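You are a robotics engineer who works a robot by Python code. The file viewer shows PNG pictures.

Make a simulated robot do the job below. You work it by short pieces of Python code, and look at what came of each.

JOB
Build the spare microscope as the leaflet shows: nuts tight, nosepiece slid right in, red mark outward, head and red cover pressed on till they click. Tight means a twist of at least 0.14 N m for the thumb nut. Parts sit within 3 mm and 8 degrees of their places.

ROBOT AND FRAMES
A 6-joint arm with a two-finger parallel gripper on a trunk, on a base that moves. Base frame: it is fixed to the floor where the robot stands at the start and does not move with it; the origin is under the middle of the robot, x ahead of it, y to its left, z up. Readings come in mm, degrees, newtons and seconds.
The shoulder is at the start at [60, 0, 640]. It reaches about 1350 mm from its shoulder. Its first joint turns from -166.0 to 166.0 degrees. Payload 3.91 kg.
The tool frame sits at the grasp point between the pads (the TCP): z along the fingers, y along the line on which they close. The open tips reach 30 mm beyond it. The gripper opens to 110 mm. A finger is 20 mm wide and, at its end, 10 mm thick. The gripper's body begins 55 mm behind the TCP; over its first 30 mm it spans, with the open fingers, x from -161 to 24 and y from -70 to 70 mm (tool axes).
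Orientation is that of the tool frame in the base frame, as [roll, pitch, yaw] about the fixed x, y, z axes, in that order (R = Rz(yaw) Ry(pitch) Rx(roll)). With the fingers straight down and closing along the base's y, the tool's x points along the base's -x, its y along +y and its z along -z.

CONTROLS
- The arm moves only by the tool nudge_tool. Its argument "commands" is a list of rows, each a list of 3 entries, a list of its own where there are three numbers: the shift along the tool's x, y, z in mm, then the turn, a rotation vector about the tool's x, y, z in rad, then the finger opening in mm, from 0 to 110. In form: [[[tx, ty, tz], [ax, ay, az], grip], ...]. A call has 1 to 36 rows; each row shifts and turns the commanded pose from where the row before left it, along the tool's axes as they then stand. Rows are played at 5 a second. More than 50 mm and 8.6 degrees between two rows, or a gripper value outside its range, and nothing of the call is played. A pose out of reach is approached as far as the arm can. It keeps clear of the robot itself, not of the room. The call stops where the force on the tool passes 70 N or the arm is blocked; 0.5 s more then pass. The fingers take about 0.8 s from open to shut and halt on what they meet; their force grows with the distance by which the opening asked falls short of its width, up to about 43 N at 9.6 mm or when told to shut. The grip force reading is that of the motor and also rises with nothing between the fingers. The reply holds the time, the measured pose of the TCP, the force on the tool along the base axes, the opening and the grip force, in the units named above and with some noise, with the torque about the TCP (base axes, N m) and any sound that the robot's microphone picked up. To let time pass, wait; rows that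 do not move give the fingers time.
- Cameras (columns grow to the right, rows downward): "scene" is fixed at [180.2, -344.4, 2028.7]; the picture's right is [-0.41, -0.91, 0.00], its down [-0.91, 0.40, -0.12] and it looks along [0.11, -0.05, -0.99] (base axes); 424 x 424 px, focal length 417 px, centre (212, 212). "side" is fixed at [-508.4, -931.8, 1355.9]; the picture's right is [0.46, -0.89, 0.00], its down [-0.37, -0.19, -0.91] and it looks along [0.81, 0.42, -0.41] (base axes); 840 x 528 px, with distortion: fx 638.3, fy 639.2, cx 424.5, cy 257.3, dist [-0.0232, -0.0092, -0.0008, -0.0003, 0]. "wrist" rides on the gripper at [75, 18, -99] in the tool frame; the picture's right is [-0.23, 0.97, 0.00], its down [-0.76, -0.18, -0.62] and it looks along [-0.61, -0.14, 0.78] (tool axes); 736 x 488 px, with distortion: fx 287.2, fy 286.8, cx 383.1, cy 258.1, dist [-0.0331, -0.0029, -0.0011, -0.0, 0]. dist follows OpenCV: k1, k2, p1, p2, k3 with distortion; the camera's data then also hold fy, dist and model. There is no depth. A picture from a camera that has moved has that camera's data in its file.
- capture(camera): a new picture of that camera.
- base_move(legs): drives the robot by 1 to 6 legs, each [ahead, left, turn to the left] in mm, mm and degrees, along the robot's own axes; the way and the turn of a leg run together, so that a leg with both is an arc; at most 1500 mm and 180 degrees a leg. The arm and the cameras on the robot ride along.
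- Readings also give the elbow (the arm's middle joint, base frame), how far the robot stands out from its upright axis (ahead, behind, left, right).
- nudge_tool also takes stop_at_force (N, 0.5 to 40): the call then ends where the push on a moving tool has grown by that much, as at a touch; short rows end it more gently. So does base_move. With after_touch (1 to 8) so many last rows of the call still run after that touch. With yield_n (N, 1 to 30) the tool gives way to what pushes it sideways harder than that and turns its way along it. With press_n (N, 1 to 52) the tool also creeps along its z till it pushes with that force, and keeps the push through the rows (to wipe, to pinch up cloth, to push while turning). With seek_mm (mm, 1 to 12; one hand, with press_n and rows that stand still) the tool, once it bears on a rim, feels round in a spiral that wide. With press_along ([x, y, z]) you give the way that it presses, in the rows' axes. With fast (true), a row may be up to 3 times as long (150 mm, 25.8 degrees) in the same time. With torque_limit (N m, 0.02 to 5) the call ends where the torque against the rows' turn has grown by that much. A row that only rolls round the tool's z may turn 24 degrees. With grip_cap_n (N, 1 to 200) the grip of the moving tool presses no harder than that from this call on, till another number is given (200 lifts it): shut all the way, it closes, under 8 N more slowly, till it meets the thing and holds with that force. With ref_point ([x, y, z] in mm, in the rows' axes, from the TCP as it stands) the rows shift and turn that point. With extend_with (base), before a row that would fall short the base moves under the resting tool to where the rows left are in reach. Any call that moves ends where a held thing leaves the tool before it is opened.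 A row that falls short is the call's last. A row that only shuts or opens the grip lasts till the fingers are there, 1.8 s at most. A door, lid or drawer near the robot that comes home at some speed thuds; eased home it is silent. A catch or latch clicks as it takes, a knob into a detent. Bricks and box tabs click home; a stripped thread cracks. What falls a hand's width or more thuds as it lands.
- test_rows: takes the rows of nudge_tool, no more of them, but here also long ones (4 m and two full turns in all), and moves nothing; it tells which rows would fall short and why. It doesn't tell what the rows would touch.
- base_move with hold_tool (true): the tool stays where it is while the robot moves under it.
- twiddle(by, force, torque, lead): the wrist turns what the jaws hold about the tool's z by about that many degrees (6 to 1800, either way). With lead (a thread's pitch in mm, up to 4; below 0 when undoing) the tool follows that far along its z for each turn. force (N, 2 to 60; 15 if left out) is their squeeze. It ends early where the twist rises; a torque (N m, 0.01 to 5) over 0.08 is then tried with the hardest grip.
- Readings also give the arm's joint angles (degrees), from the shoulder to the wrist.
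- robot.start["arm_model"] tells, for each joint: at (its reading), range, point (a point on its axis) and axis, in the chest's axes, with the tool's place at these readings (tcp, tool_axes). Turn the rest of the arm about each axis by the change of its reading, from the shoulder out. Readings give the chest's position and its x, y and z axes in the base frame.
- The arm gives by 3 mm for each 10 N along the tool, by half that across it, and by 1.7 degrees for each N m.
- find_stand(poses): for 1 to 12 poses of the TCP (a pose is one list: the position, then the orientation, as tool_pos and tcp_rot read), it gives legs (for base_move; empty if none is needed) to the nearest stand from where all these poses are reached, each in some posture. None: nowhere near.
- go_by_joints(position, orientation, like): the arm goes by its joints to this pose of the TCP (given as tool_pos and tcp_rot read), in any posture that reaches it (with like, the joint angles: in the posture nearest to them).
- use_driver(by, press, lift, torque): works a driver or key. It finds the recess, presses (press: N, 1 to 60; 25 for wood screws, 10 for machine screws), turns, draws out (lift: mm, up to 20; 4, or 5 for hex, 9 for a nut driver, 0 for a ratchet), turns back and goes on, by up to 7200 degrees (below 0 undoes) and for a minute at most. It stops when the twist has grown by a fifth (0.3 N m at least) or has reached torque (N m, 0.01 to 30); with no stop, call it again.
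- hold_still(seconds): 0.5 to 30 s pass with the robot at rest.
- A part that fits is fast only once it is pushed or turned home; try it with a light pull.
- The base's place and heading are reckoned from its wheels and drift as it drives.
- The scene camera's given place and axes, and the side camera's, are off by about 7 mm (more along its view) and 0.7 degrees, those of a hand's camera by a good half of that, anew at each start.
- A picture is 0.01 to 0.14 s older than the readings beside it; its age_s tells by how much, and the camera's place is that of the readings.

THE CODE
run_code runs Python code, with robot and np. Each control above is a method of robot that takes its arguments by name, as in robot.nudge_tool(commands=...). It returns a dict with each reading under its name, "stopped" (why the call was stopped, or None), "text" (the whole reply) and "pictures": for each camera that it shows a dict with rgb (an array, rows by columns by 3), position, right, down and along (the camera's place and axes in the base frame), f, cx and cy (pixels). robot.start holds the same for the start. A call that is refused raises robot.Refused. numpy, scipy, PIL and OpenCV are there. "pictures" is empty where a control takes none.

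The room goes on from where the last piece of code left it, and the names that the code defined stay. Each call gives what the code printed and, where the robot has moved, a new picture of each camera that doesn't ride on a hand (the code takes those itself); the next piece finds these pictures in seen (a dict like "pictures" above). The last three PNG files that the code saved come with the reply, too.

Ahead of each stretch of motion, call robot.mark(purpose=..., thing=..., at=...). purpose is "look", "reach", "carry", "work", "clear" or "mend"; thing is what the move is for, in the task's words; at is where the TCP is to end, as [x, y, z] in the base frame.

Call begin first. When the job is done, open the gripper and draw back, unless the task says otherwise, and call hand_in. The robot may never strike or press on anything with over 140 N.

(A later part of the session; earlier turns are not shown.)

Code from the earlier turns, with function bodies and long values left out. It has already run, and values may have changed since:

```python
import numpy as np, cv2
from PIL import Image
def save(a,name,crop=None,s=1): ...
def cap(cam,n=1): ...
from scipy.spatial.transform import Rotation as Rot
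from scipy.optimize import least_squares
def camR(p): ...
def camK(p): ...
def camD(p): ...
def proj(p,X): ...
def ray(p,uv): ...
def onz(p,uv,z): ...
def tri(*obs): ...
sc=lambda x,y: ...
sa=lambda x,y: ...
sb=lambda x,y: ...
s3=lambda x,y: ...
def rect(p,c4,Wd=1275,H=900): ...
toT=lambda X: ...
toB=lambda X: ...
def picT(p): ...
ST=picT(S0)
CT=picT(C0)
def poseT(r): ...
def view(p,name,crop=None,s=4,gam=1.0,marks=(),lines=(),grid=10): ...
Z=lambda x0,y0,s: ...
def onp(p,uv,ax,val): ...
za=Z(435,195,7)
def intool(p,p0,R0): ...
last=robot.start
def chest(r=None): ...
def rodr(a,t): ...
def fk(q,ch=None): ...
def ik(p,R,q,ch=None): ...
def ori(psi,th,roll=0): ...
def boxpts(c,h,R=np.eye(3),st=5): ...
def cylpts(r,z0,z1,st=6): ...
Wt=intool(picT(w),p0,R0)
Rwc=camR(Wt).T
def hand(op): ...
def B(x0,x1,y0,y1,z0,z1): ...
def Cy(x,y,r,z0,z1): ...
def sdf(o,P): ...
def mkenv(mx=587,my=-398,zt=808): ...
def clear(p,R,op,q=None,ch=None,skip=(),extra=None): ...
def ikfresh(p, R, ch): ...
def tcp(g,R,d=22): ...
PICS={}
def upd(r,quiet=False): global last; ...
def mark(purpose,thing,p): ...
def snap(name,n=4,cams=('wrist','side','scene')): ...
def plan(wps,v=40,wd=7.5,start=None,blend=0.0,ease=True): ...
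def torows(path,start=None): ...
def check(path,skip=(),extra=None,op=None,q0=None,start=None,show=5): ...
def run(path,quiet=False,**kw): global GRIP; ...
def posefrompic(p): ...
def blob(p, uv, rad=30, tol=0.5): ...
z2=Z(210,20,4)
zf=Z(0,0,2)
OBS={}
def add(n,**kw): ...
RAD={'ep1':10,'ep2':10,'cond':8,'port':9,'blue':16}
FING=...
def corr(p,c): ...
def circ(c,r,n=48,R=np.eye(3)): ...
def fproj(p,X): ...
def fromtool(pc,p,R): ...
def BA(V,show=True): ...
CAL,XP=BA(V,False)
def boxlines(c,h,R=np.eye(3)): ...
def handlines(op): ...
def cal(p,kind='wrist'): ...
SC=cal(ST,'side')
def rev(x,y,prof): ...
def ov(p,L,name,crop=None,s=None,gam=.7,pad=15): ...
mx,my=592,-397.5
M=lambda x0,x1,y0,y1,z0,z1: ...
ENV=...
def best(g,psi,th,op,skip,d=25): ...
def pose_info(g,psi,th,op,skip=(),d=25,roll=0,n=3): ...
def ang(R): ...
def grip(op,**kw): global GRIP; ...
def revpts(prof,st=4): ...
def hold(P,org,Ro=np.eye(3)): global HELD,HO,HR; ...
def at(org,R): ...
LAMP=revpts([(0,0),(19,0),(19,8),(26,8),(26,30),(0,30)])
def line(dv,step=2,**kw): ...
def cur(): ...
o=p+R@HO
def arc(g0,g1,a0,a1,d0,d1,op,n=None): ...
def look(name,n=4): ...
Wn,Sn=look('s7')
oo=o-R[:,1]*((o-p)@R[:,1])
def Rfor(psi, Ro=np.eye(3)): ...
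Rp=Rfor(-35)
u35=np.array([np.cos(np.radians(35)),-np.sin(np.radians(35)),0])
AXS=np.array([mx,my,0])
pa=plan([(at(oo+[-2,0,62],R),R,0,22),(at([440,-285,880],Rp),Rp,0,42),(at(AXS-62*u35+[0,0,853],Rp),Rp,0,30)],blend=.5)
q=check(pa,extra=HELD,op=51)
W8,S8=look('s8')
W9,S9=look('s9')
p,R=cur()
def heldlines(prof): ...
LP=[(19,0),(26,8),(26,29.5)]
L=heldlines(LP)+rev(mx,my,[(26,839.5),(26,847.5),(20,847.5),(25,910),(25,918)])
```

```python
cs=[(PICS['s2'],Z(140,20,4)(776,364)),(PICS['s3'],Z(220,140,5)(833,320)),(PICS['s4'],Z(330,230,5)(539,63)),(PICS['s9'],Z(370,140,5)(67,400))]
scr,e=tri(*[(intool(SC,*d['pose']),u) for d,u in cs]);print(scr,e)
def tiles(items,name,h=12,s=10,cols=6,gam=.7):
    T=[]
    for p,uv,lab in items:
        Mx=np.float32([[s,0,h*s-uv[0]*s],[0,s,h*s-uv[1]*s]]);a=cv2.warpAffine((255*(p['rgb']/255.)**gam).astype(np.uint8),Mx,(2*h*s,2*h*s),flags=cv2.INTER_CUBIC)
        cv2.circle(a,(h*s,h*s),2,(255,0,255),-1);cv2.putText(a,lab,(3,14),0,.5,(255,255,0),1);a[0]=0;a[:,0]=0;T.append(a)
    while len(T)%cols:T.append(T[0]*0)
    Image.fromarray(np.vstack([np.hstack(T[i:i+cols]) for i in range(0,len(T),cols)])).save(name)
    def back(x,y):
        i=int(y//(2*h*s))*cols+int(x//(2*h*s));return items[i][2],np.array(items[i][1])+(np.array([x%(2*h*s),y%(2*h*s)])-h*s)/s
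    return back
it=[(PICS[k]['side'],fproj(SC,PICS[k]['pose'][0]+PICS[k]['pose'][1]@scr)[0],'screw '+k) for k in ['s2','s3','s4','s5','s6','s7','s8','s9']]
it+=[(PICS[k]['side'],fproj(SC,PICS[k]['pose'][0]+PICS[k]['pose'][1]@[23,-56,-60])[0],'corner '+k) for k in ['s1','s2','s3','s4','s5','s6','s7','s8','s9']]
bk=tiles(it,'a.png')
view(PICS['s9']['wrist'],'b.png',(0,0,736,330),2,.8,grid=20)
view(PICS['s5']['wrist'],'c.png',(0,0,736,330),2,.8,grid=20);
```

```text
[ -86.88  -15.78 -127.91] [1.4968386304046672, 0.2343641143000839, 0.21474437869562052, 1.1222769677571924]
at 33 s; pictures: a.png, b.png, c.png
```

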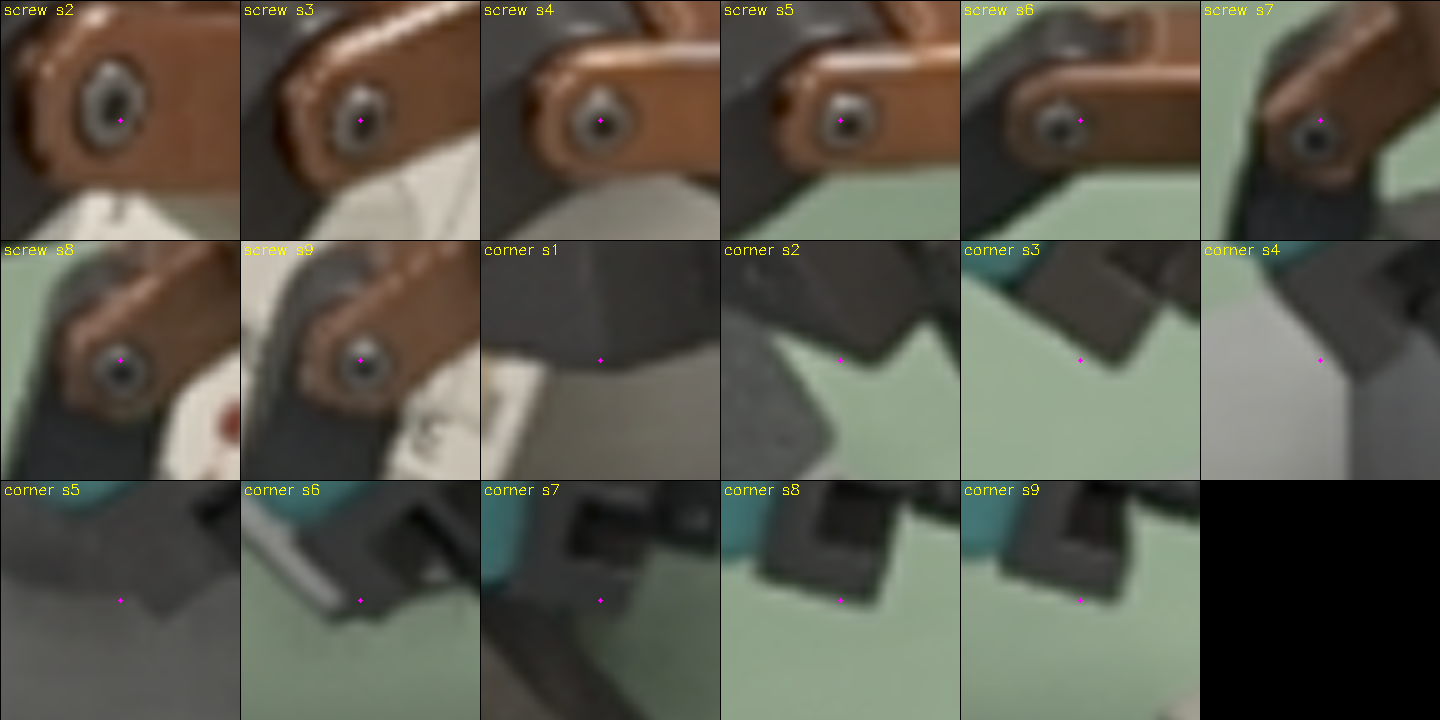

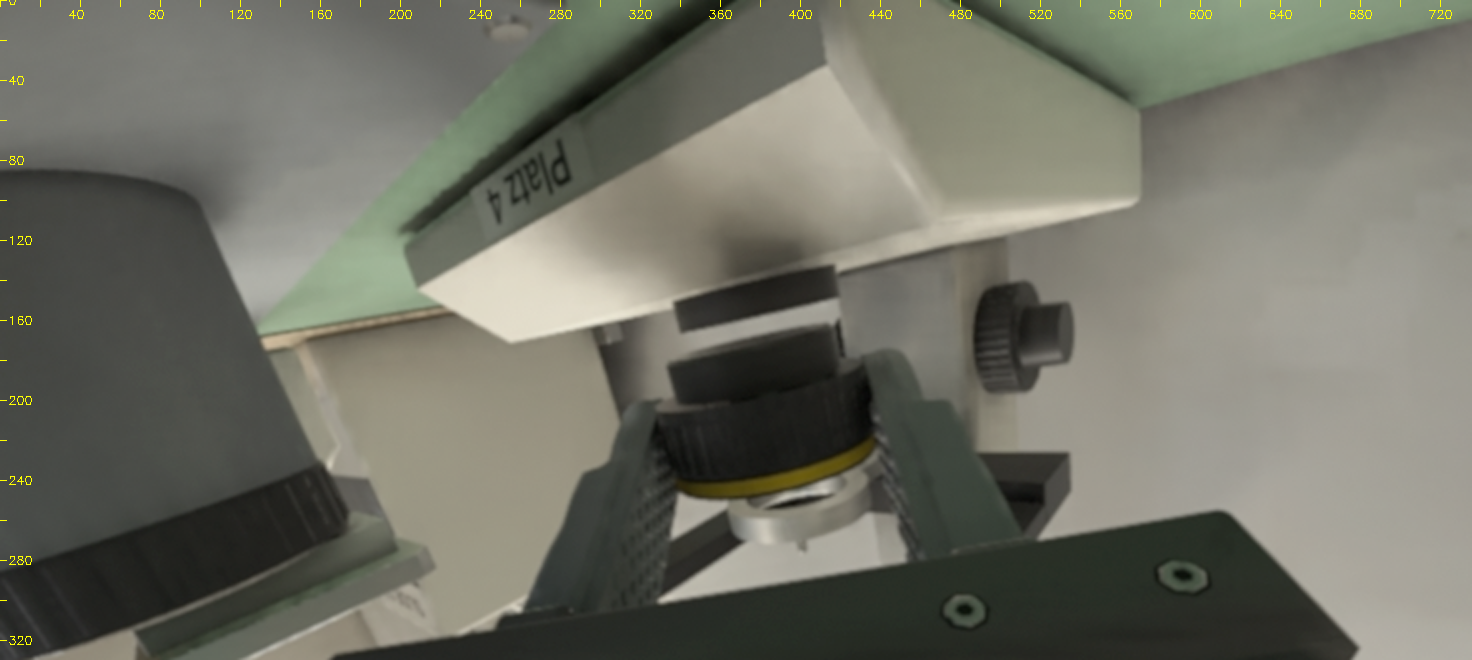

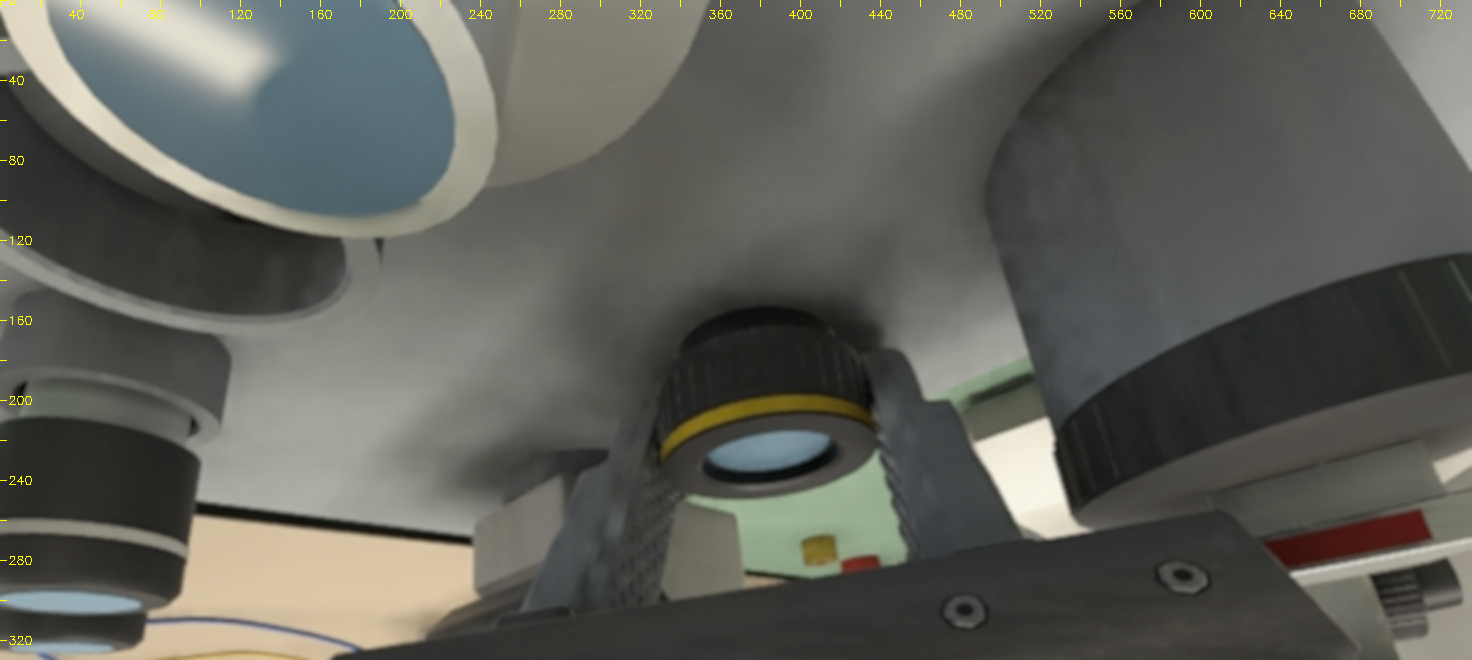

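```python
HOBS={'screw':{},'corner':{}}
for xy in [(115,107),(364,121),(604,123),(847,124),(1061,131),(1318,140),(122,373),(365,367),(612,372),(876,369),(1117,373),(1359,382),(163,620),(380,621),(627,616),(877,607),(1118,604)]:
    lab,uv=bk(*xy);a,b=lab.split();HOBS[a][b]=uv
z9=Z(230,100,4)
add('ep1',s4=zf(254,438));add('ep2',s4=zf(204,511));add('trayBR',s4=zf(79,363));add('trayBL',s4=zf(1369,91),s8=zf(655,102),s9=zf(508,33));add('red',s4=zf(850,534));add('nut2',s4=zf(811,510),s5=zf(820,560))
add('nFR',s4=zf(1036,406));add('nFL',s4=zf(1240,328));add('nBR',s4=zf(1079,456));add('fLL',s4=zf(1460,592));add('nBL',s8=zf(583,368),s9=zf(437,566))
add('bFL',s8=zf(783,115),s9=zf(829,64));add('bFR',s8=zf(539,237),s9=zf(418,289))
add('tFL',s8=zf(836,182),s9=zf(937,212),side=za(20,712));add('tFR',s8=zf(590,278),s9=z9(102,286),side=sa(828,192));add('bBL',s8=zf(1011,186),s9=zf(1141,201),scene=sc(724,324))
add('fBL',s8=zf(965,385),s9=z9(1222,580),side=za(478,206));add('studR',s9=z9(687,702))
add('lring',s9=z9(601.5,228),s8=zf(753,252.5),side=za(393,747),s2=z2(943,783));add('trayFL',s6=Z(180,0,2)(55,573));add('stFR',s6=Z(180,0,2)(1003,368),side=s3(643,1027),scene=sc(392,813))
LEVEL=[('trayFL','trayFR'),('trayFL','trayBL'),('trayBR','trayBL'),('trayFL','stFR'),('ep1','ep2'),('nut1','nut2'),('studL','studR'),('fLL','fRR'),('fBL','fBR'),('fLL','fBL'),('bBL','tFL'),('bBL','bBR'),('tFL','tFR'),('leafTL','leafTR'),('barL','barR')]
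from scipy.sparse import lil_matrix
def BA2(show=True,sp=.8,sr=.12):
    ks=sorted({v for n in OBS for v in OBS[n] if v not in('side','scene')}|{v for n in HOBS for v in HOBS[n]});names=list(OBS);hn=list(HOBS)
    Vv={'side':corr(ST,CAL[6:12]),'scene':corr(CT,CAL[12:18]),**{k:corr(fromtool(Wt,*PICS[k]['pose']),CAL[:6]) for k in ks}}
    Xi=np.array([XP[n] if n in XP else tri(*[(Vv[v],u) for v,u in OBS[n].items()])[0] for n in names]);Hi=np.array([tri(*[(intool(Vv['side'],*PICS[k]['pose']),u) for k,u in HOBS[n].items()])[0] for n in hn])
    n1=20+6*len(ks);n2=n1+3*len(hn);IDX={v:[i for i,n in enumerate(names) if v in OBS[n]] for v in Vv};li=np.array([[names.index(a),names.index(b)] for a,b in LEVEL]);c1=circ([0,0,0],1,60)
    UO={v:np.array([OBS[names[i]][v] for i in IDX[v]]) for v in Vv}
    for v in ks:
        for j,i in enumerate(IDX[v]):
            if names[i] in RAD:
                c=fproj(Vv[v],circ(Xi[i],RAD[names[i]],200));UO[v][j]-=(c.max(0)+c.min(0))/2-fproj(Vv[v],Xi[i])[0]
    SG={v:np.array([[np.hypot(.25 if names[i] in RAD else .5,Vv[v]['f']*(.15 if names[i] in RAD else .5)/((Xi[i]-Vv[v]['position'])@Vv[v]['along']))] for i in IDX[v]]) for v in Vv}
    def res(x,det=False):
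        wc=corr(Wt,x[:6]);dp=x[20:n1].reshape(-1,6);dR=Rot.from_rotvec(np.radians(dp[:,3:])).as_matrix();PO={k:(PICS[k]['pose'][0]+dp[i,:3],dR[i]@PICS[k]['pose'][1]) for i,k in enumerate(ks)}
        C={'side':corr(ST,x[6:12]),'scene':corr(CT,x[12:18]),**{k:fromtool(wc,*PO[k]) for k in ks}};H=x[n1:n2].reshape(-1,3);X=x[n2:].reshape(-1,3);o=[];D={}
        for v in C:
            if not IDX[v]: continue
            e=fproj(C[v],X[IDX[v]])-UO[v];o.append((e/SG[v]).ravel())
            if det:D[v]={names[i]:e[j].round(1).tolist() for j,i in enumerate(IDX[v]) if np.abs(e[j]/SG[v][j]).max()>1.5}
        for i,n in enumerate(hn):
            e=fproj(C['side'],np.array([PO[k][0]+PO[k][1]@H[i] for k in HOBS[n]]))-np.array(list(HOBS[n].values()));o.append(e.ravel()/.3);D[n]=np.abs(e).max().round(2)
        e=fproj(wc,np.array([[s[0]*x[18],s[1]*(PICS[k]['op']/2+x[19]),30] for k,s,u in FING]))-np.array([u for k,s,u in FING]);D['fing']=e.round(1).tolist();o.append(e.ravel()/.7)
        o+=[x[:3]/4,x[3:6]/.4,x[6:9]/9,x[9:12]/.7,x[12:15]/9,x[15:18]/.7,[(x[18]-10)/1,x[19]/1.],(dp/([sp]*3+[sr]*3)).ravel(),(X[li[:,0],2]-X[li[:,1],2])/.6]
        return D if det else np.concatenate(o)
    s=least_squares(res,np.r_[CAL,np.zeros(6*len(ks)),Hi.ravel(),Xi.ravel()],loss='soft_l1',f_scale=2,max_nfev=15,ftol=1e-4)
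    print('cost',s.cost,'wrist',s.x[:6],'side',s.x[6:12],'scene',s.x[12:18],s.x[18:20],s.x[n1:n2])
    global DP
    DP={k:s.x[20+6*i:26+6*i] for i,k in enumerate(ks)}
    if show:
        D=res(s.x,True)
        for k in D: print(k,DP.get(k,''),D[k])
    return s.x[:20],dict(zip(names,s.x[n2:].reshape(-1,3)))
CAL,XP=BA2()
print({k:v.round(1).tolist() for k,v in XP.items()})
```

```text
cost 1389.0960800903042 wrist [-1.68  4.88  0.98 -0.49  0.29 -0.09] side [ 1.29  4.29 -5.18 -0.01  0.42 -0.19] scene [-5.76  5.14  5.71 -0.07  0.11 -0.66] [9.91 0.93] [ -86.56  -16.47 -128.19   21.34  -56.51  -55.76]
side  {'blue': [-0.1, 0.5], 'trayBR': [-0.2, 1.2], 'bFR': [-1.8, 0.0], 'tFR': [0.7, -1.8], 'stFR': [3.5, -11.4]}
scene  {'ep2': [0.4, -0.0], 'stFR': [7.3, 0.8]}
s1 [-0.15 -0.37  1.78 -0.18 -0.13 -0.04] {}
s2 [ 0.43 -0.24  1.06 -0.04 -0.05 -0.1 ] {'blue': [0.0, 0.5], 'nBL': [-1.1, -1.0], 'bFR': [-0.0, 1.0]}
s3 [ 0.17 -0.59 -0.08  0.01  0.08 -0.03] {'nFR': [1.4, 0.0], 'nBR': [1.5, -0.2], 'bFR': [-1.6, 0.7], 'fLL': [-1.2, -0.8]}
s4 [ 0.6  -0.38 -0.24  0.04 -0.26  0.18] {'trayBR': [250.8, 59.1], 'nFR': [-3.0, -0.2], 'nFL': [0.2, -2.3], 'fLL': [60.2, 2.8]}
s5 [ 0.94 -0.4  -0.34  0.02 -0.03  0.09] {}
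s6 [-0.65  1.68 -0.7  -0.17 -0.06  0.1 ] {'stFR': [-5.9, -137.8]}
s8 [ 1.69  1.34 -1.82  0.04  0.15  0.12] {'fBL': [0.1, -1.9]}
s9 [ 1.35  0.11 -0.92  0.2   0.04 -0.02] {'tFL': [0.0, 3.0]}
screw  0.4
corner  1.73
fing  [[-0.6, -0.1], [0.4, 0.6], [0.9, 1.3], [-0.1, -0.7], [-0.3, -0.6], [-0.3, -0.3], [-0.5, -0.3], [0.3, 0.1], [0.2, 1.7], [-0.1, 0.8]]
{'nut1': [370.9, -269.3, 813.6], 'nut2': [645.7, -620.9, 813.5], 'red': [739.4, -641.1, 813.7], 'blue': [359.4, -418.7, 819.6], 'cond': [353.7, -482.0, 856.1], 'ep1': [331.1, -583.8, 858.7], 'ep2': [331.8, -644.2, 858.7], 'port': [478.7, -598.2, 892.3], 'trayFL': [294.8, -344.2, 806.8], 'trayFR': [298.1, -674.4, 806.4], 'trayBR': [490.2, -674.3, 806.0], 'studL': [659.1, -336.0, 974.9], 'studR': [658.6, -458.6, 975.0], 'stagehole': [335.6, 87.1, 833.2], 'stageR': [402.5, 26.9, 832.8], 'barR': [448.2, 26.8, 827.8], 'barL': [445.4, 148.3, 827.9], 'leafTL': [704.6, 252.8, 1061.8], 'leafTR': [720.7, -170.6, 1061.5], 'leafBR': [570.7, -177.1, 798.9], 'leafBL': [553.3, 245.0, 799.2], 'trayBL': [488.8, -342.5, 806.3], 'nFR': [423.0, -435.6, 882.6], 'nFL': [426.7, -398.7, 880.3], 'nBR': [471.9, -434.0, 882.1], 'nBL': [472.0, -400.5, 880.8], 'bFR': [523.9, -482.9, 815.3], 'bFL': [520.3, -317.2, 816.2], 'bBR': [751.7, -482.1, 837.8], 'fLL': [547.8, -329.1, 941.6], 'fRR': [549.0, -468.1, 941.6], 'fRL': [548.7, -445.5, 941.4], 'fLR': [548.5, -350.6, 941.1], 'studRb': [659.3, -458.1, 944.4], 'studLb': [657.4, -337.5, 943.3], 'fBR': [683.8, -466.2, 942.9], 'tabFR': [218.3, -706.7, 794.3], 'tFL': [544.7, -315.2, 837.1], 'tFR': [548.2, -481.6, 837.8], 'bBL': [749.7, -312.9, 837.6], 'fBL': [680.9, -328.4, 942.8], 'lring': [591.2, -398.0, 847.6], 'stFR': [266.2, -28.3, 837.3]}
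at 33 s; pictures: none, as the robot has not moved
```

```python
OBS['trayFR']['s4']=OBS['trayBR'].pop('s4');del OBS['fLL']['s4'];add('stFR',side=s3(990,922),scene=sc(397,599));XP.pop('stFR');del OBS['tFL']['s9'];del HOBS['corner']['s1']
CAL,XP=BA2()
print({k:v.round(1).tolist() for k,v in XP.items()})
def WV(k):
    p,R=PICS[k]['pose'];d=DP.get(k,np.zeros(6));q=fromtool(corr(Wt,CAL[:6]),p+d[:3],Rot.from_rotvec(np.radians(d[3:])).as_matrix()@R);q['rgb']=PICS[k]['wrist']['rgb'];return q
def SV(k): return cal(PICS[k]['side'],'side')
SC=cal(ST,'side');CC=cal(CT,'scene')
def cylfrom(p,a,b,r=None):
    # circle from its two outline ends: returns direction to centre, sin of half angle, centre if r is given
    da,db=ray(p,a),ray(p,b);m=da+db;m/=np.linalg.norm(m);s=np.linalg.norm(da-db)/2
    return (m,s) if r is None else p['position']+m*r/s
W9=WV('s9')
for r_ in(25,26,27):print('ring top',r_,cylfrom(W9,z9(441,266),z9(762,190),r_),'bot',cylfrom(W9,z9(427,205),z9(752,128),r_))
for r_ in(19,19.5,20):print('spigot',r_,cylfrom(W9,z9(416,331),z9(748,253),r_))
for r_ in(25,25.5,26):print('shoulder',r_,cylfrom(W9,z9(385,420),z9(818,318),r_))
print('side lens',onp(SV('s9'),blob(SV('s9'),Z(370,140,5)(426,727)),1,-364))
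```

```text
cost 77.11676256299008 wrist [-1.74  5.41 -0.23 -0.41  0.28  0.04] side [-1.7   5.55 -1.23  0.07  0.44 -0.13] scene [-1.53  6.49 12.45 -0.15 -0.05 -0.6 ] [9.95 1.32] [ -84.76  -15.31 -129.     22.65  -55.31  -57.04]
side  {'bFR': [-1.7, 0.1], 'tFR': [0.3, -1.8]}
scene  {'ep2': [0.5, 0.0], 'bFR': [-0.8, -0.7]}
s1 [ 0.35  0.15  0.33 -0.03 -0.07  0.07] {}
s2 [ 0.58  0.34  0.12  0.03 -0.03 -0.07] {'blue': [0.1, 0.5], 'bFR': [0.2, 1.0]}
s3 [-0.28 -0.1   0.02  0.05  0.1  -0.01] {'nFR': [1.5, -0.1], 'nBR': [1.3, -0.3], 'bFR': [-1.2, 0.5]}
s4 [-0.44 -0.65 -0.36 -0.03 -0.07  0.02] {'nFR': [-2.1, -0.1]}
s5 [ 0.08 -0.22 -0.27 -0.   -0.05  0.03] {}
s6 [-0.42  0.37  0.5   0.03 -0.27  0.03] {}
s8 [ 0.49  0.48 -0.43  0.01  0.15  0.05] {'fBL': [0.2, -1.8]}
s9 [-0.28 -0.35  0.3   0.1   0.03 -0.1 ] {}
screw  0.38
corner  0.37
fing  [[-0.3, -0.0], [0.6, 0.6], [0.7, 0.9], [-0.2, -1.2], [-0.2, -0.6], [-0.4, -0.7], [-0.4, -0.8], [0.2, 0.1], [0.2, 1.6], [0.1, 0.4]]
{'nut1': [368.4, -269.2, 815.2], 'nut2': [640.1, -619.1, 815.0], 'red': [733.0, -639.3, 814.8], 'blue': [356.5, -418.1, 821.6], 'cond': [350.8, -481.2, 857.7], 'ep1': [328.5, -582.2, 859.9], 'ep2': [329.0, -642.1, 859.8], 'port': [474.9, -596.6, 893.3], 'trayFL': [293.3, -343.1, 807.2], 'trayFR': [295.7, -671.9, 807.2], 'trayBR': [488.1, -671.1, 807.6], 'studL': [654.0, -336.8, 975.6], 'studR': [654.3, -457.8, 975.6], 'stagehole': [333.1, 83.4, 837.0], 'stageR': [399.5, 23.6, 836.3], 'barR': [444.6, 23.1, 831.5], 'barL': [442.3, 144.3, 831.7], 'leafTL': [699.4, 246.6, 1063.3], 'leafTR': [715.0, -173.2, 1063.4], 'leafBR': [566.0, -178.8, 802.1], 'leafBL': [549.1, 239.6, 803.8], 'trayBL': [486.3, -342.4, 807.4], 'nFR': [420.3, -435.0, 883.8], 'nFL': [421.9, -399.2, 882.6], 'nBR': [468.3, -433.7, 883.3], 'nBL': [469.8, -399.6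, 882.0], 'bFR': [520.8, -481.4, 816.2], 'bFL': [517.2, -316.6, 817.5], 'bBR': [745.4, -481.5, 839.3], 'fLL': [542.9, -328.9, 943.6], 'fRR': [544.1, -467.9, 943.3], 'fRL': [544.3, -445.2, 942.5], 'fLR': [544.1, -351.1, 942.5], 'studRb': [653.3, -458.1, 945.5], 'studLb': [652.0, -338.3, 944.7], 'fBR': [677.6, -466.1, 944.0], 'tabFR': [215.8, -703.6, 796.9], 'tFL': [541.3, -314.8, 838.9], 'tFR': [544.2, -479.8, 839.0], 'bBL': [744.4, -312.3, 839.2], 'fBL': [677.3, -328.0, 944.0], 'lring': [587.9, -397.2, 848.7], 'stFR': [471.9, -0.6, 806.5]}
ring top 25 [ 578.18 -389.22  848.7 ] bot [ 578.87 -389.61  839.68]
ring top 26 [ 583.88 -394.01  848.83] bot [ 584.59 -394.42  839.45]
ring top 27 [ 589.57 -398.8   848.97] bot [ 590.32 -399.22  839.23]
spigot 19 [ 536.31 -358.7   853.97]
spigot 19.5 [ 538.96 -361.04  854.19]
spigot 20 [ 541.6  -363.39  854.42]
shoulder 25 [ 535.79 -357.97  862.67]
shoulder 25.5 [ 537.79 -359.73  863.02]
shoulder 26 [ 539.79 -361.5   863.37]
side lens [ 534.7  -364.    881.91]
at 33 s; pictures: none, as the robot has not moved
```

```python
def shift(n,d): o=ENV[n];ENV[n]=(o[0],o[1]+np.array(d),o[2],o[3])
for n in 'base baseF column over rails topring forkL forkR forkB cring cbr lring knob studL studR'.split(): shift(n,[-4.6,0,1.3])
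shift('base',[0,0,-1.3]);mx,my=587.5,-397.4;AXS=np.array([mx,my,0])
for n in 'tray nose noseT blue cond condT ep1 ep2 head headT bino tubeL tubeR h1 h2 nut1'.split(): shift(n,[-3,1,1.5])
for n in ['nut2','red','wall']: shift(n,[-6.5,1.7,1.3])
for n in ['stage','bar','leaflet']: shift(n,[-3,-3,3])
shift('table',[-2,0,.5])
p,R=cur();hold(revpts([(0,0),(19.5,0),(19.5,9.5),(26,9.5),(26,30),(0,30)]),[538.8,-360.7,854.0],R@HR)
L=[l@R.T+p for l in handlines(49)+[circ([-146,0,-64],14),circ([-146,0,-76],14)]]
ov(SV('s9'),L,'a.png');ov(cal(PICS['s9']['scene'],'scene'),L,'b.png')
pa=plan([(at(AXS+[0,0,852],Rp),Rp,0,12)]);check(pa,extra=HELD,op=51,show=8)
print(clear(at(AXS+[0,0,839.3],Rp),Rp,60)[:6])
```

```text
held origin in tool [20.64  0.3  24.35]
a.png crop [339, 162, 480, 331] s 5
b.png crop [197, 147, 286, 239] s 10
rows 7 qmin [  19.   -2.  124. -111.   37.  126.] qmax [  23.    2.  129. -106.   41.  128.] end [  23.    2.  124. -111.   37.  128.] maxstep 1.0 
  clear [(3.2, 6, 'held', 'lring'), (3.8, 6, 'body', 'forkL'), (5.9, 6, 'coplens', 'rails'), (6.4, 6, 'body', 'noseT'), (11.2, 6, 'copper', 'rails'), (11.6, 6, 'fing', 'lring'), (12.5, 6, 'held', 'base'), (15.1, 6, 'cam', 'table')]
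[(2.4, 'cam', 'table'), (4.1, 'fing', 'lring'), (6.3, 'body', 'noseT'), (7.3, 'body', 'forkL'), (8.2, 'fing', 'base'), (18.2, 'body', 'nose')]
at 33 s; pictures: a.png, b.png
```

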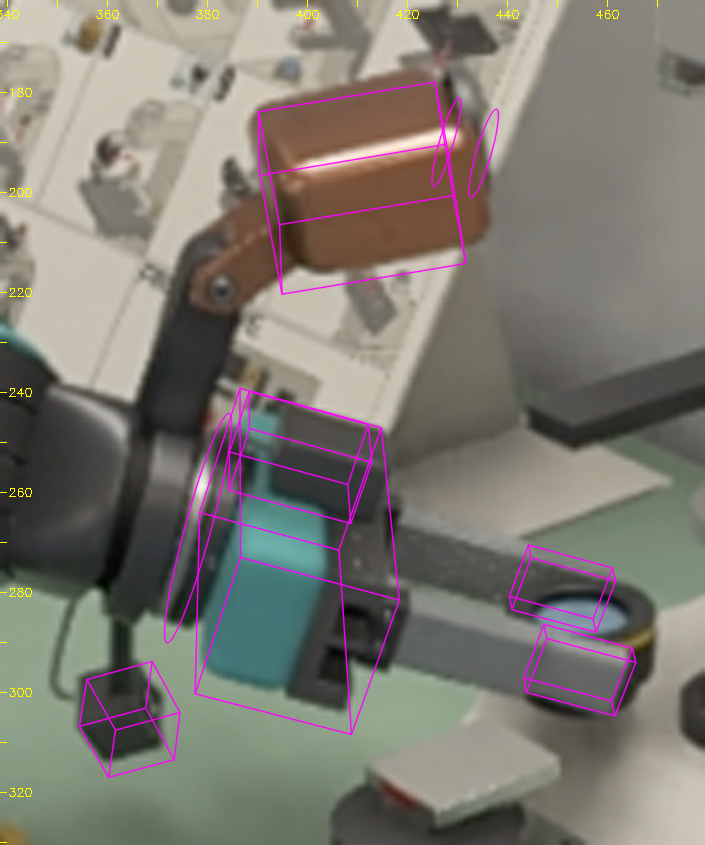

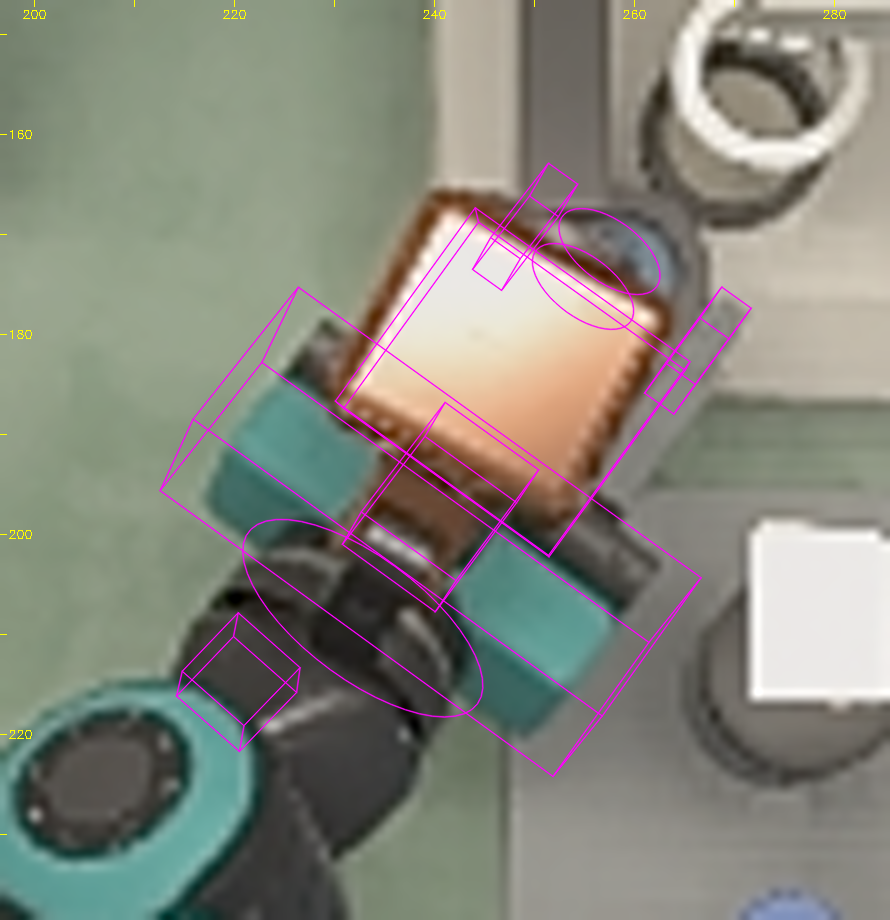

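```python
CAMB=(Wt['position']-14.5*Rwc[:,2]+[-1,0,0],[11,11,11],Rwc);COPB=([-128,3,-95],[18,31,30],Rot.from_euler('y',-27,degrees=True).as_matrix());BLK=([-33,1,-83],[11,15,21])
HB={'body':boxpts([0,0,-80.5],[23.5,57,24.5],st=3),'blk':boxpts(*BLK,st=3),'flange':cylpts(36,-105,-165),'cam':boxpts(*CAMB),'cambr':np.linspace([35,8,-137],[85,20,-127],10),'copper':boxpts(*COPB,st=4),'coplens':cylpts(14,-78,-68)+[-147,3,0],'copbr':boxpts([-70,0,-130],[38,15,12])}
for psi in(-30,-32,-33.5,-35):
    R=Rfor(psi);print(psi,clear(at(AXS+[0,0,851],R),R,51)[:4],clear(at(AXS+[0,0,839.3],R),R,60)[:4])
```

```text
-30 [(-0.2, 'body', 'noseT'), (3.6, 'blk', 'forkL'), (5.9, 'coplens', 'rails'), (8.9, 'copper', 'rails')] [(-0.8, 'body', 'noseT'), (4.1, 'fing', 'lring'), (5.0, 'cam', 'table'), (8.2, 'fing', 'base')]
-32 [(1.3, 'blk', 'forkL'), (2.3, 'body', 'noseT'), (5.6, 'coplens', 'rails'), (8.9, 'copper', 'rails')] [(2.2, 'body', 'noseT'), (4.1, 'fing', 'lring'), (5.0, 'cam', 'table'), (7.9, 'blk', 'forkL')]
-33.5 [(-0.2, 'blk', 'forkL'), (4.8, 'body', 'noseT'), (5.6, 'coplens', 'rails'), (8.9, 'copper', 'rails')] [(4.1, 'fing', 'lring'), (4.8, 'body', 'noseT'), (5.0, 'cam', 'table'), (7.5, 'blk', 'forkL')]
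-35 [(-1.4, 'blk', 'forkL'), (5.8, 'coplens', 'rails'), (7.3, 'body', 'noseT'), (8.8, 'copper', 'rails')] [(4.1, 'fing', 'lring'), (5.0, 'cam', 'table'), (7.0, 'blk', 'forkL'), (7.3, 'body', 'noseT')]
at 33 s; pictures: none, as the robot has not moved
```

```python
Rp=Rfor(-34.5)
def pitch(R,deg): return R@Rot.from_euler('y',deg,degrees=True).as_matrix()
Rq=pitch(Rp,-3);print(ang(Rq))
pa=plan([(at(AXS+[0,0,852],Rq),Rq,0,12)]);check(pa,extra=HELD,op=51,show=8)
r=run(pa,stop_at_force=5)
Wn,Sn=look('s10');p,R=cur();print(p+R@HO)
LP=[(19.5,0),(25.5,9.5),(25.5,30),(16,30)]
L=heldlines(LP)+rev(mx,my,[(26.6,839.3),(26.6,848.8)])
ov(Wn,L,'b.png',(290,110,470,270),7);ov(Sn,L,'c.png',(450,255,530,325),12);
```

```text
[-34.5   14.8   -0.06]
rows 6 qmin [  19.   -2.  125. -116.   39.  126.] qmax [  23.    2.  129. -106.   41.  133.] end [  23.    2.  125. -116.   39.  133.] maxstep 2.0 
  clear [(2.2, 5, 'held', 'lring'), (2.7, 5, 'blk', 'forkL'), (6.4, 5, 'body', 'noseT'), (9.7, 5, 'cam', 'table'), (9.8, 5, 'coplens', 'rails'), (11.5, 5, 'held', 'base'), (12.0, 5, 'fing', 'lring'), (15.5, 5, 'copper', 'rails')]
t 36.5 p [ 570.85 -383.06  878.3 ] psi -34.8 th 14.9 y [0.57, 0.821, -0.004] F [ 0.57 -0.29 -1.  ] M [0.06 0.02 0.01] op 49.0 22.3 q [  23    2  125 -115   40  132] stop: stopped in row 6: the force on the tool changed by as much as was asked; the commanded pose now lies on the row's line, as far along as the tool got
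    ["joints allow a turn about the tool's z of: [40.0, -300.0]", "stopped in row 6: the force on the tool changed by as much as was asked; the commanded pose now lies on the row's line, as far along as the tool got"]
[ 585.94 -393.29  852.09]
b.png crop [290, 110, 470, 270] s 7
c.png crop [450, 255, 530, 325] s 12
at 37 s; pictures: scene, side, b.png, c.png
```

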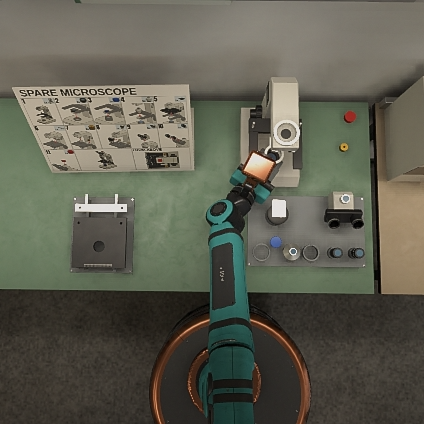

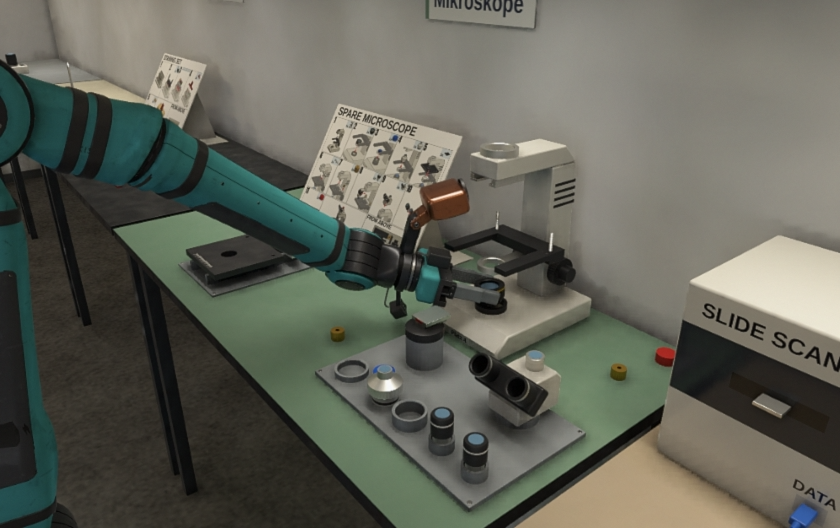

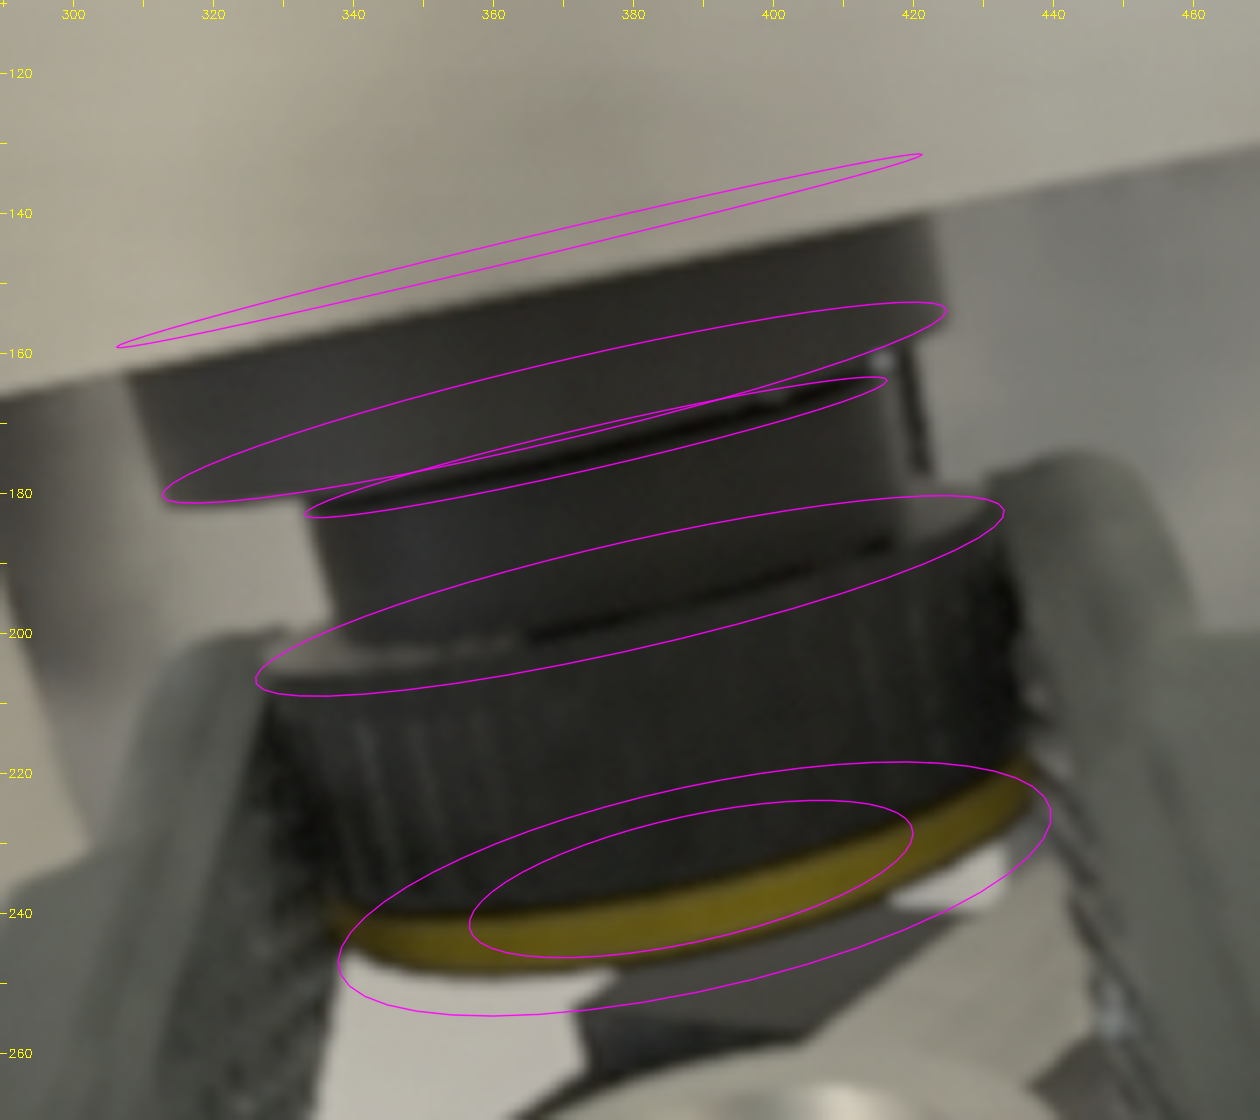

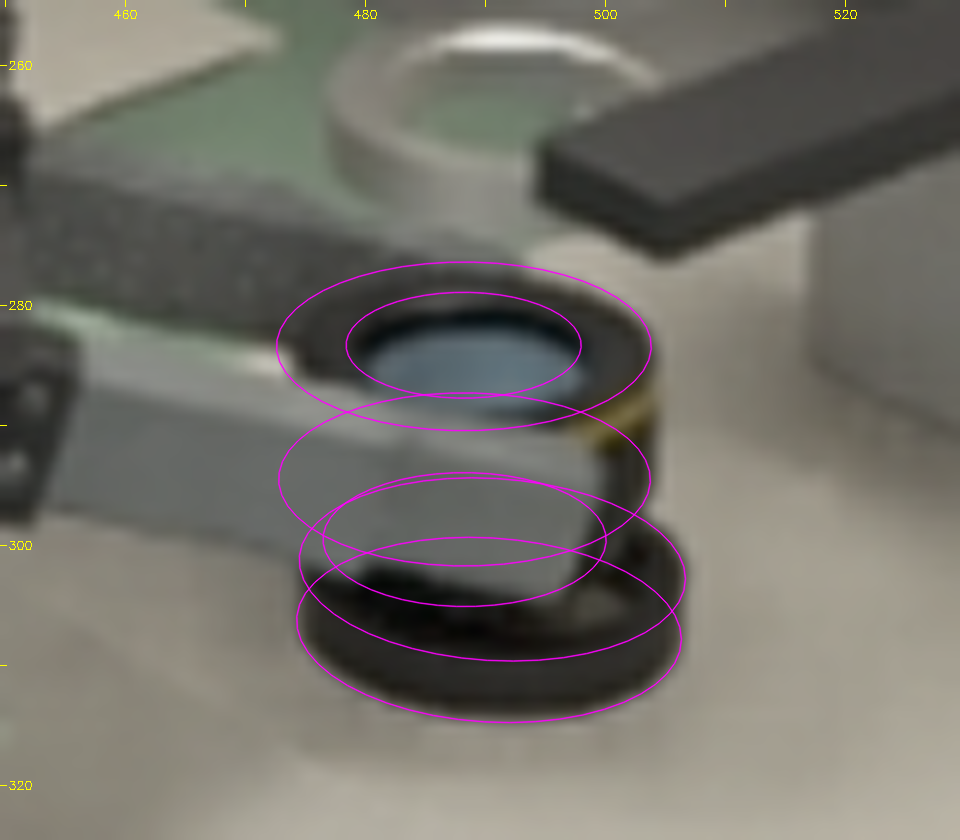

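```python
print(clear(p,R,51)[:6]);print(last['text'])
view(Sn,'a.png',(380,230,480,345),10,.7)
view(ST,'b.png',(380,230,480,345),10,.7)
view(Wn,'c.png',(0,0,736,488),2,.8,grid=20);
```

```text
[(3.7, 'blk', 'forkL'), (9.4, 'body', 'noseT'), (10.0, 'cam', 'table'), (10.9, 'coplens', 'rails'), (12.2, 'fing', 'lring'), (17.9, 'body', 'forkL')]
t: 36.5
tool_pos: [360.6, -585.3, 878.3]
tcp_rot: [-179.2, 75.1, 121.5]
ft_force: [0.4, -0.5, -1.0]
moment: [0.06, -0.01, 0.01]
opening: 49.0
gripper_force: 22.3
joint angles: [22.6, 2.2, 0.0, 125.4, -115.1, 39.6, 132.0]
elbow: [-169.7, -233.7, 1232.6]
joints allow a turn about the tool's z of: [40.0, -300.0]
robot x, y, heading: [-293.0, -209.7, -0.2]
stands out: [700.0, 305.0, 305.0, 420.0]
chest position: [-231.0, -210.8, 639.3]
chest axes: [[1.0, -0.0012, -0.0029], [0.0012, 1.0, 0.0009], [0.0029, -0.0009, 1.0]]
stopped in row 6: the force on the tool changed by as much as was asked; the commanded pose now lies on the row's line, as far along as the tool got
at 37 s; pictures: a.png, b.png, c.png
```

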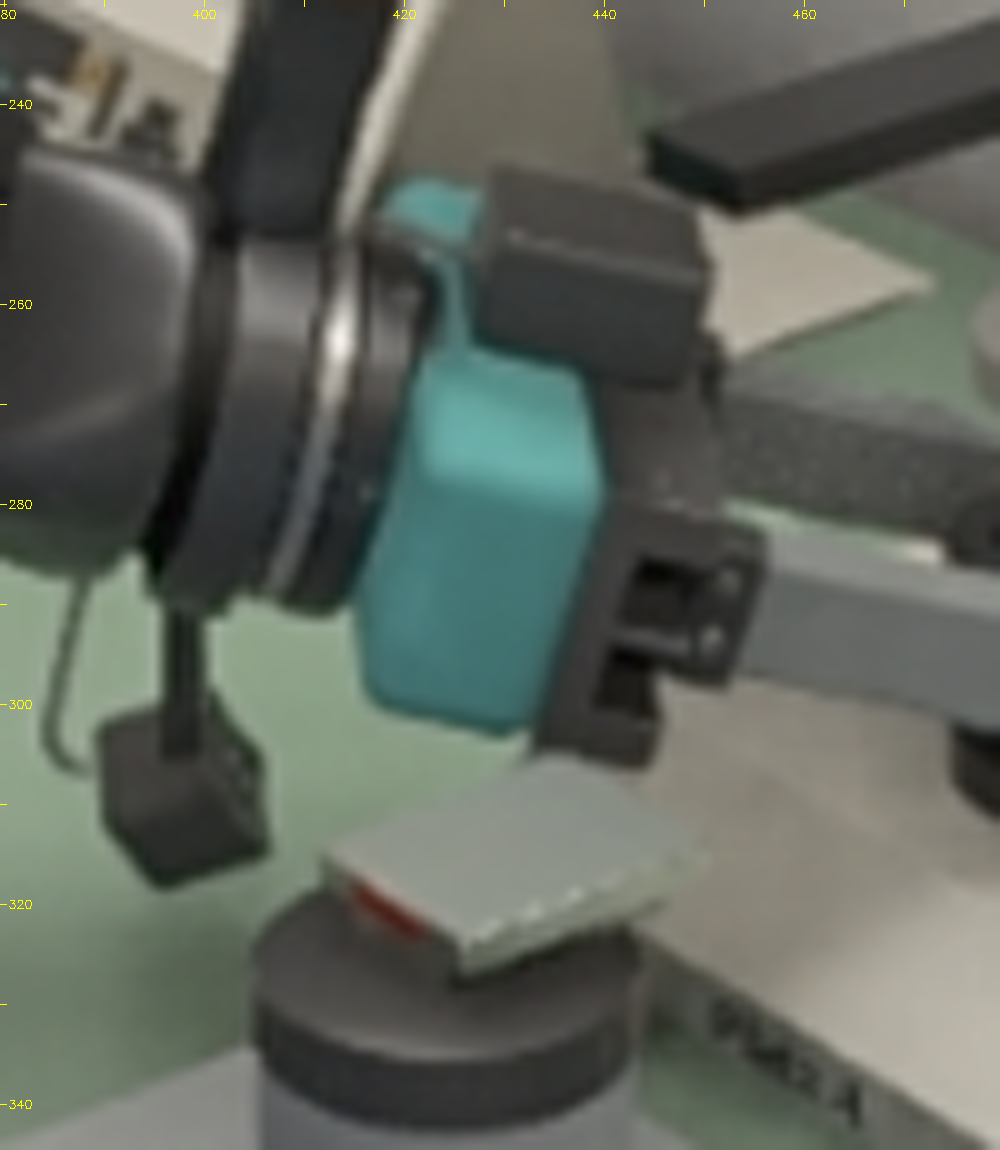

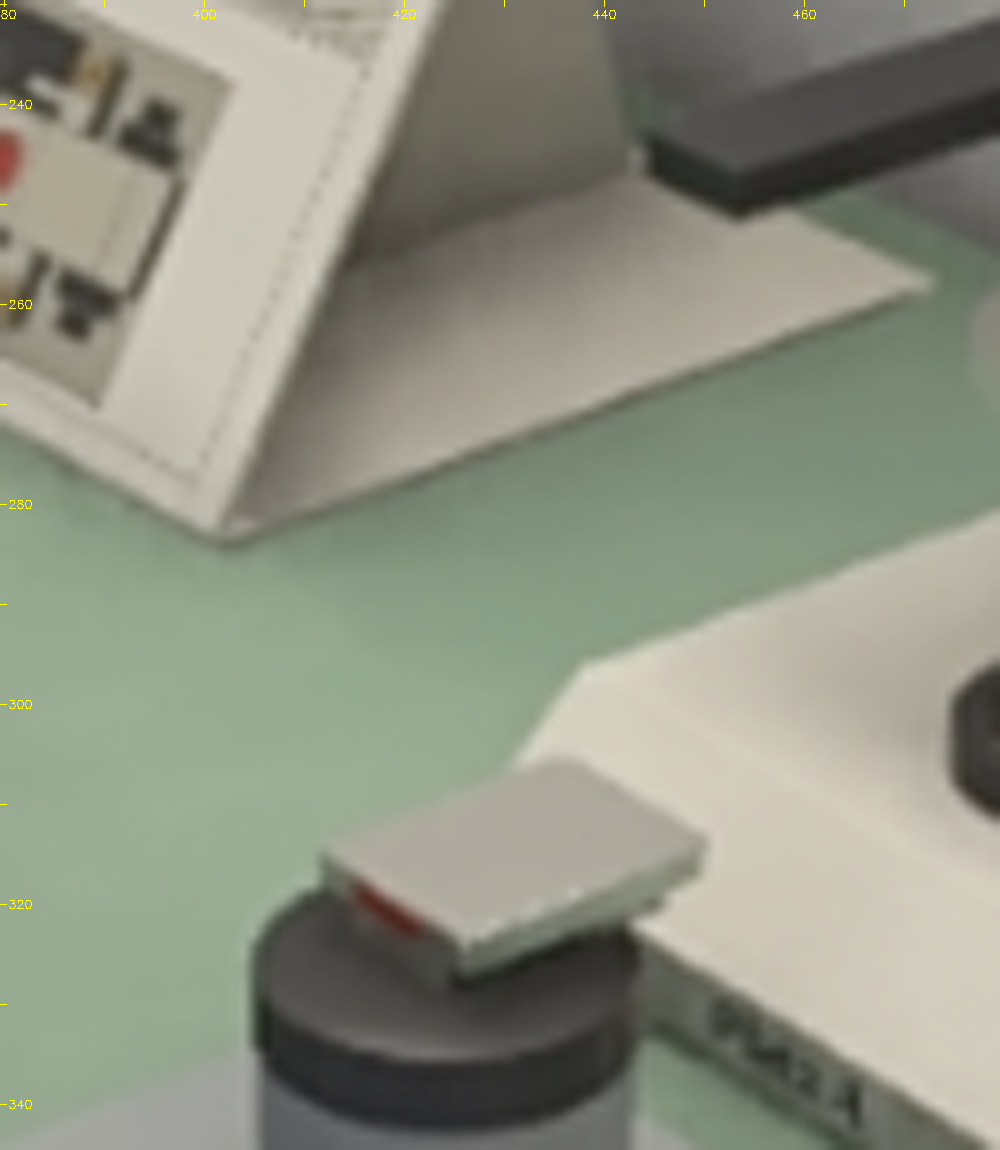

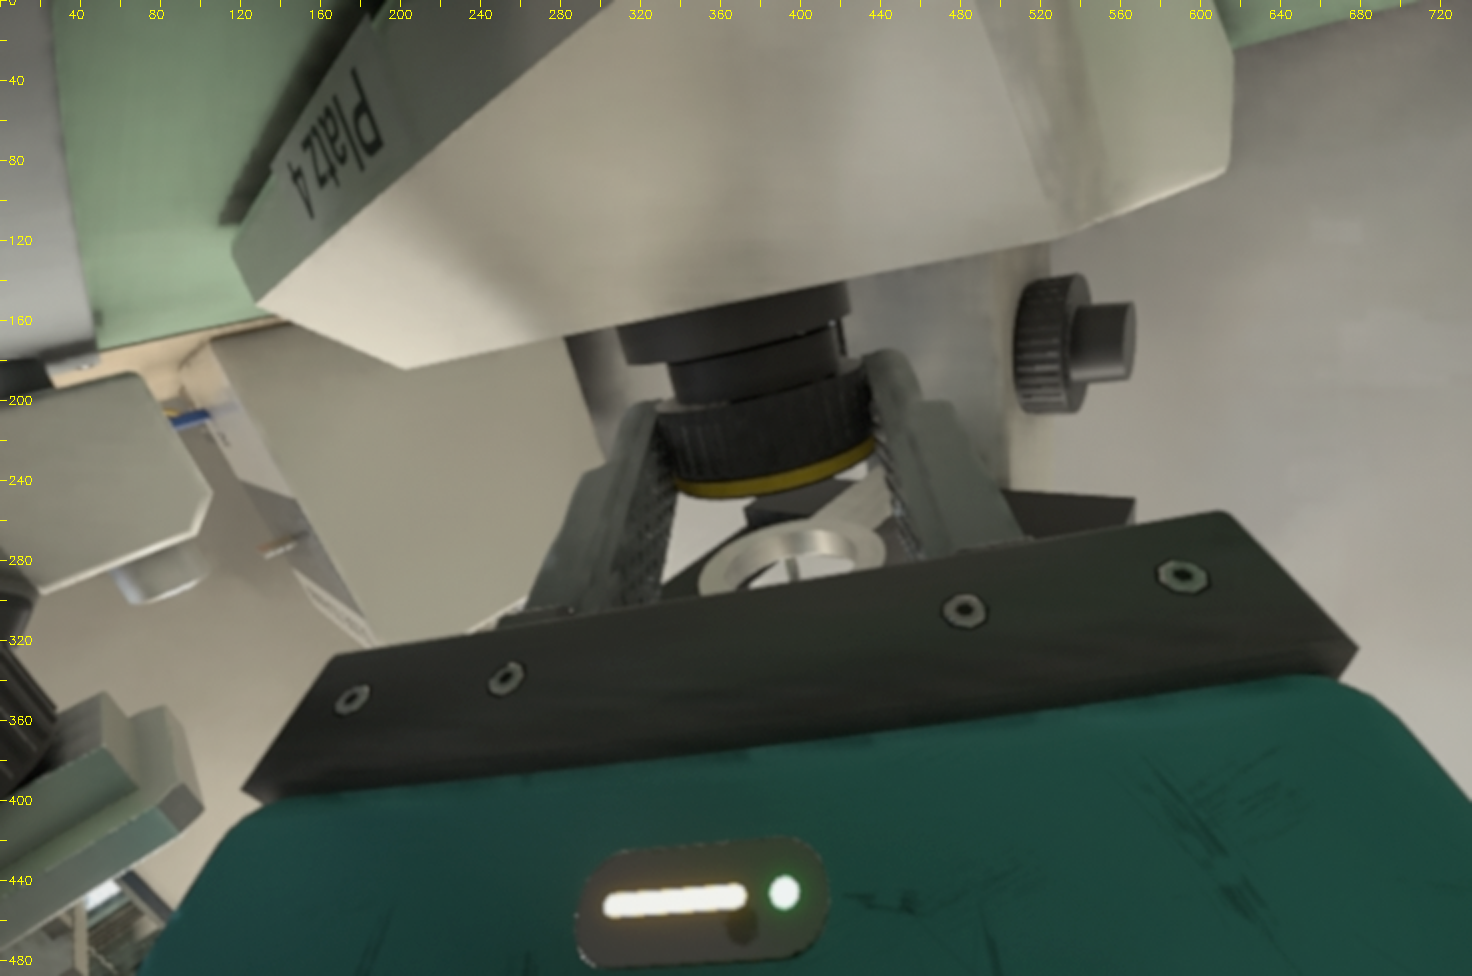

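```python
hold(revpts([(0,0),(19.5,0),(19.5,9.5),(25.5,9.5),(25.5,28),(0,28)]),p+R@HO+1.0*u35,R@HR)
dv=AXS+[0,0,851.8]-(p+R@HO);print(dv)
r=line(dv,1.2,stop_at_force=6)
Wn,Sn=look('s11');p,R=cur();print(p+R@HO)
LP=[(19.5,0),(25.2,9.5),(25.2,28),(16,28)]
L=heldlines(LP)+rev(mx,my,[(26.6,839.3),(26.6,848.8)])
ov(Wn,L,'b.png',(290,110,470,270),5);ov(Sn,L,'c.png',(450,255,530,325),10);
```

```text
held origin in tool [20.39  0.3  25.32]
[ 0.74 -3.54 -0.29]
t 37.6 p [ 570.14 -386.8   877.9 ] psi -34.8 th 14.6 y [0.57, 0.821, -0.003] F [-2.16  0.88 -1.  ] M [-0.09 -0.11  0.07] op 49.0 22.6 q [  23    2  126 -116   40  133] stop: None
    ["joints allow a turn about the tool's z of: [40.0, -300.0]"]
[ 586.17 -397.65  851.79]
b.png crop [290, 110, 470, 270] s 5
c.png crop [450, 255, 530, 325] s 10
at 38 s; pictures: scene, side, b.png, c.png
```

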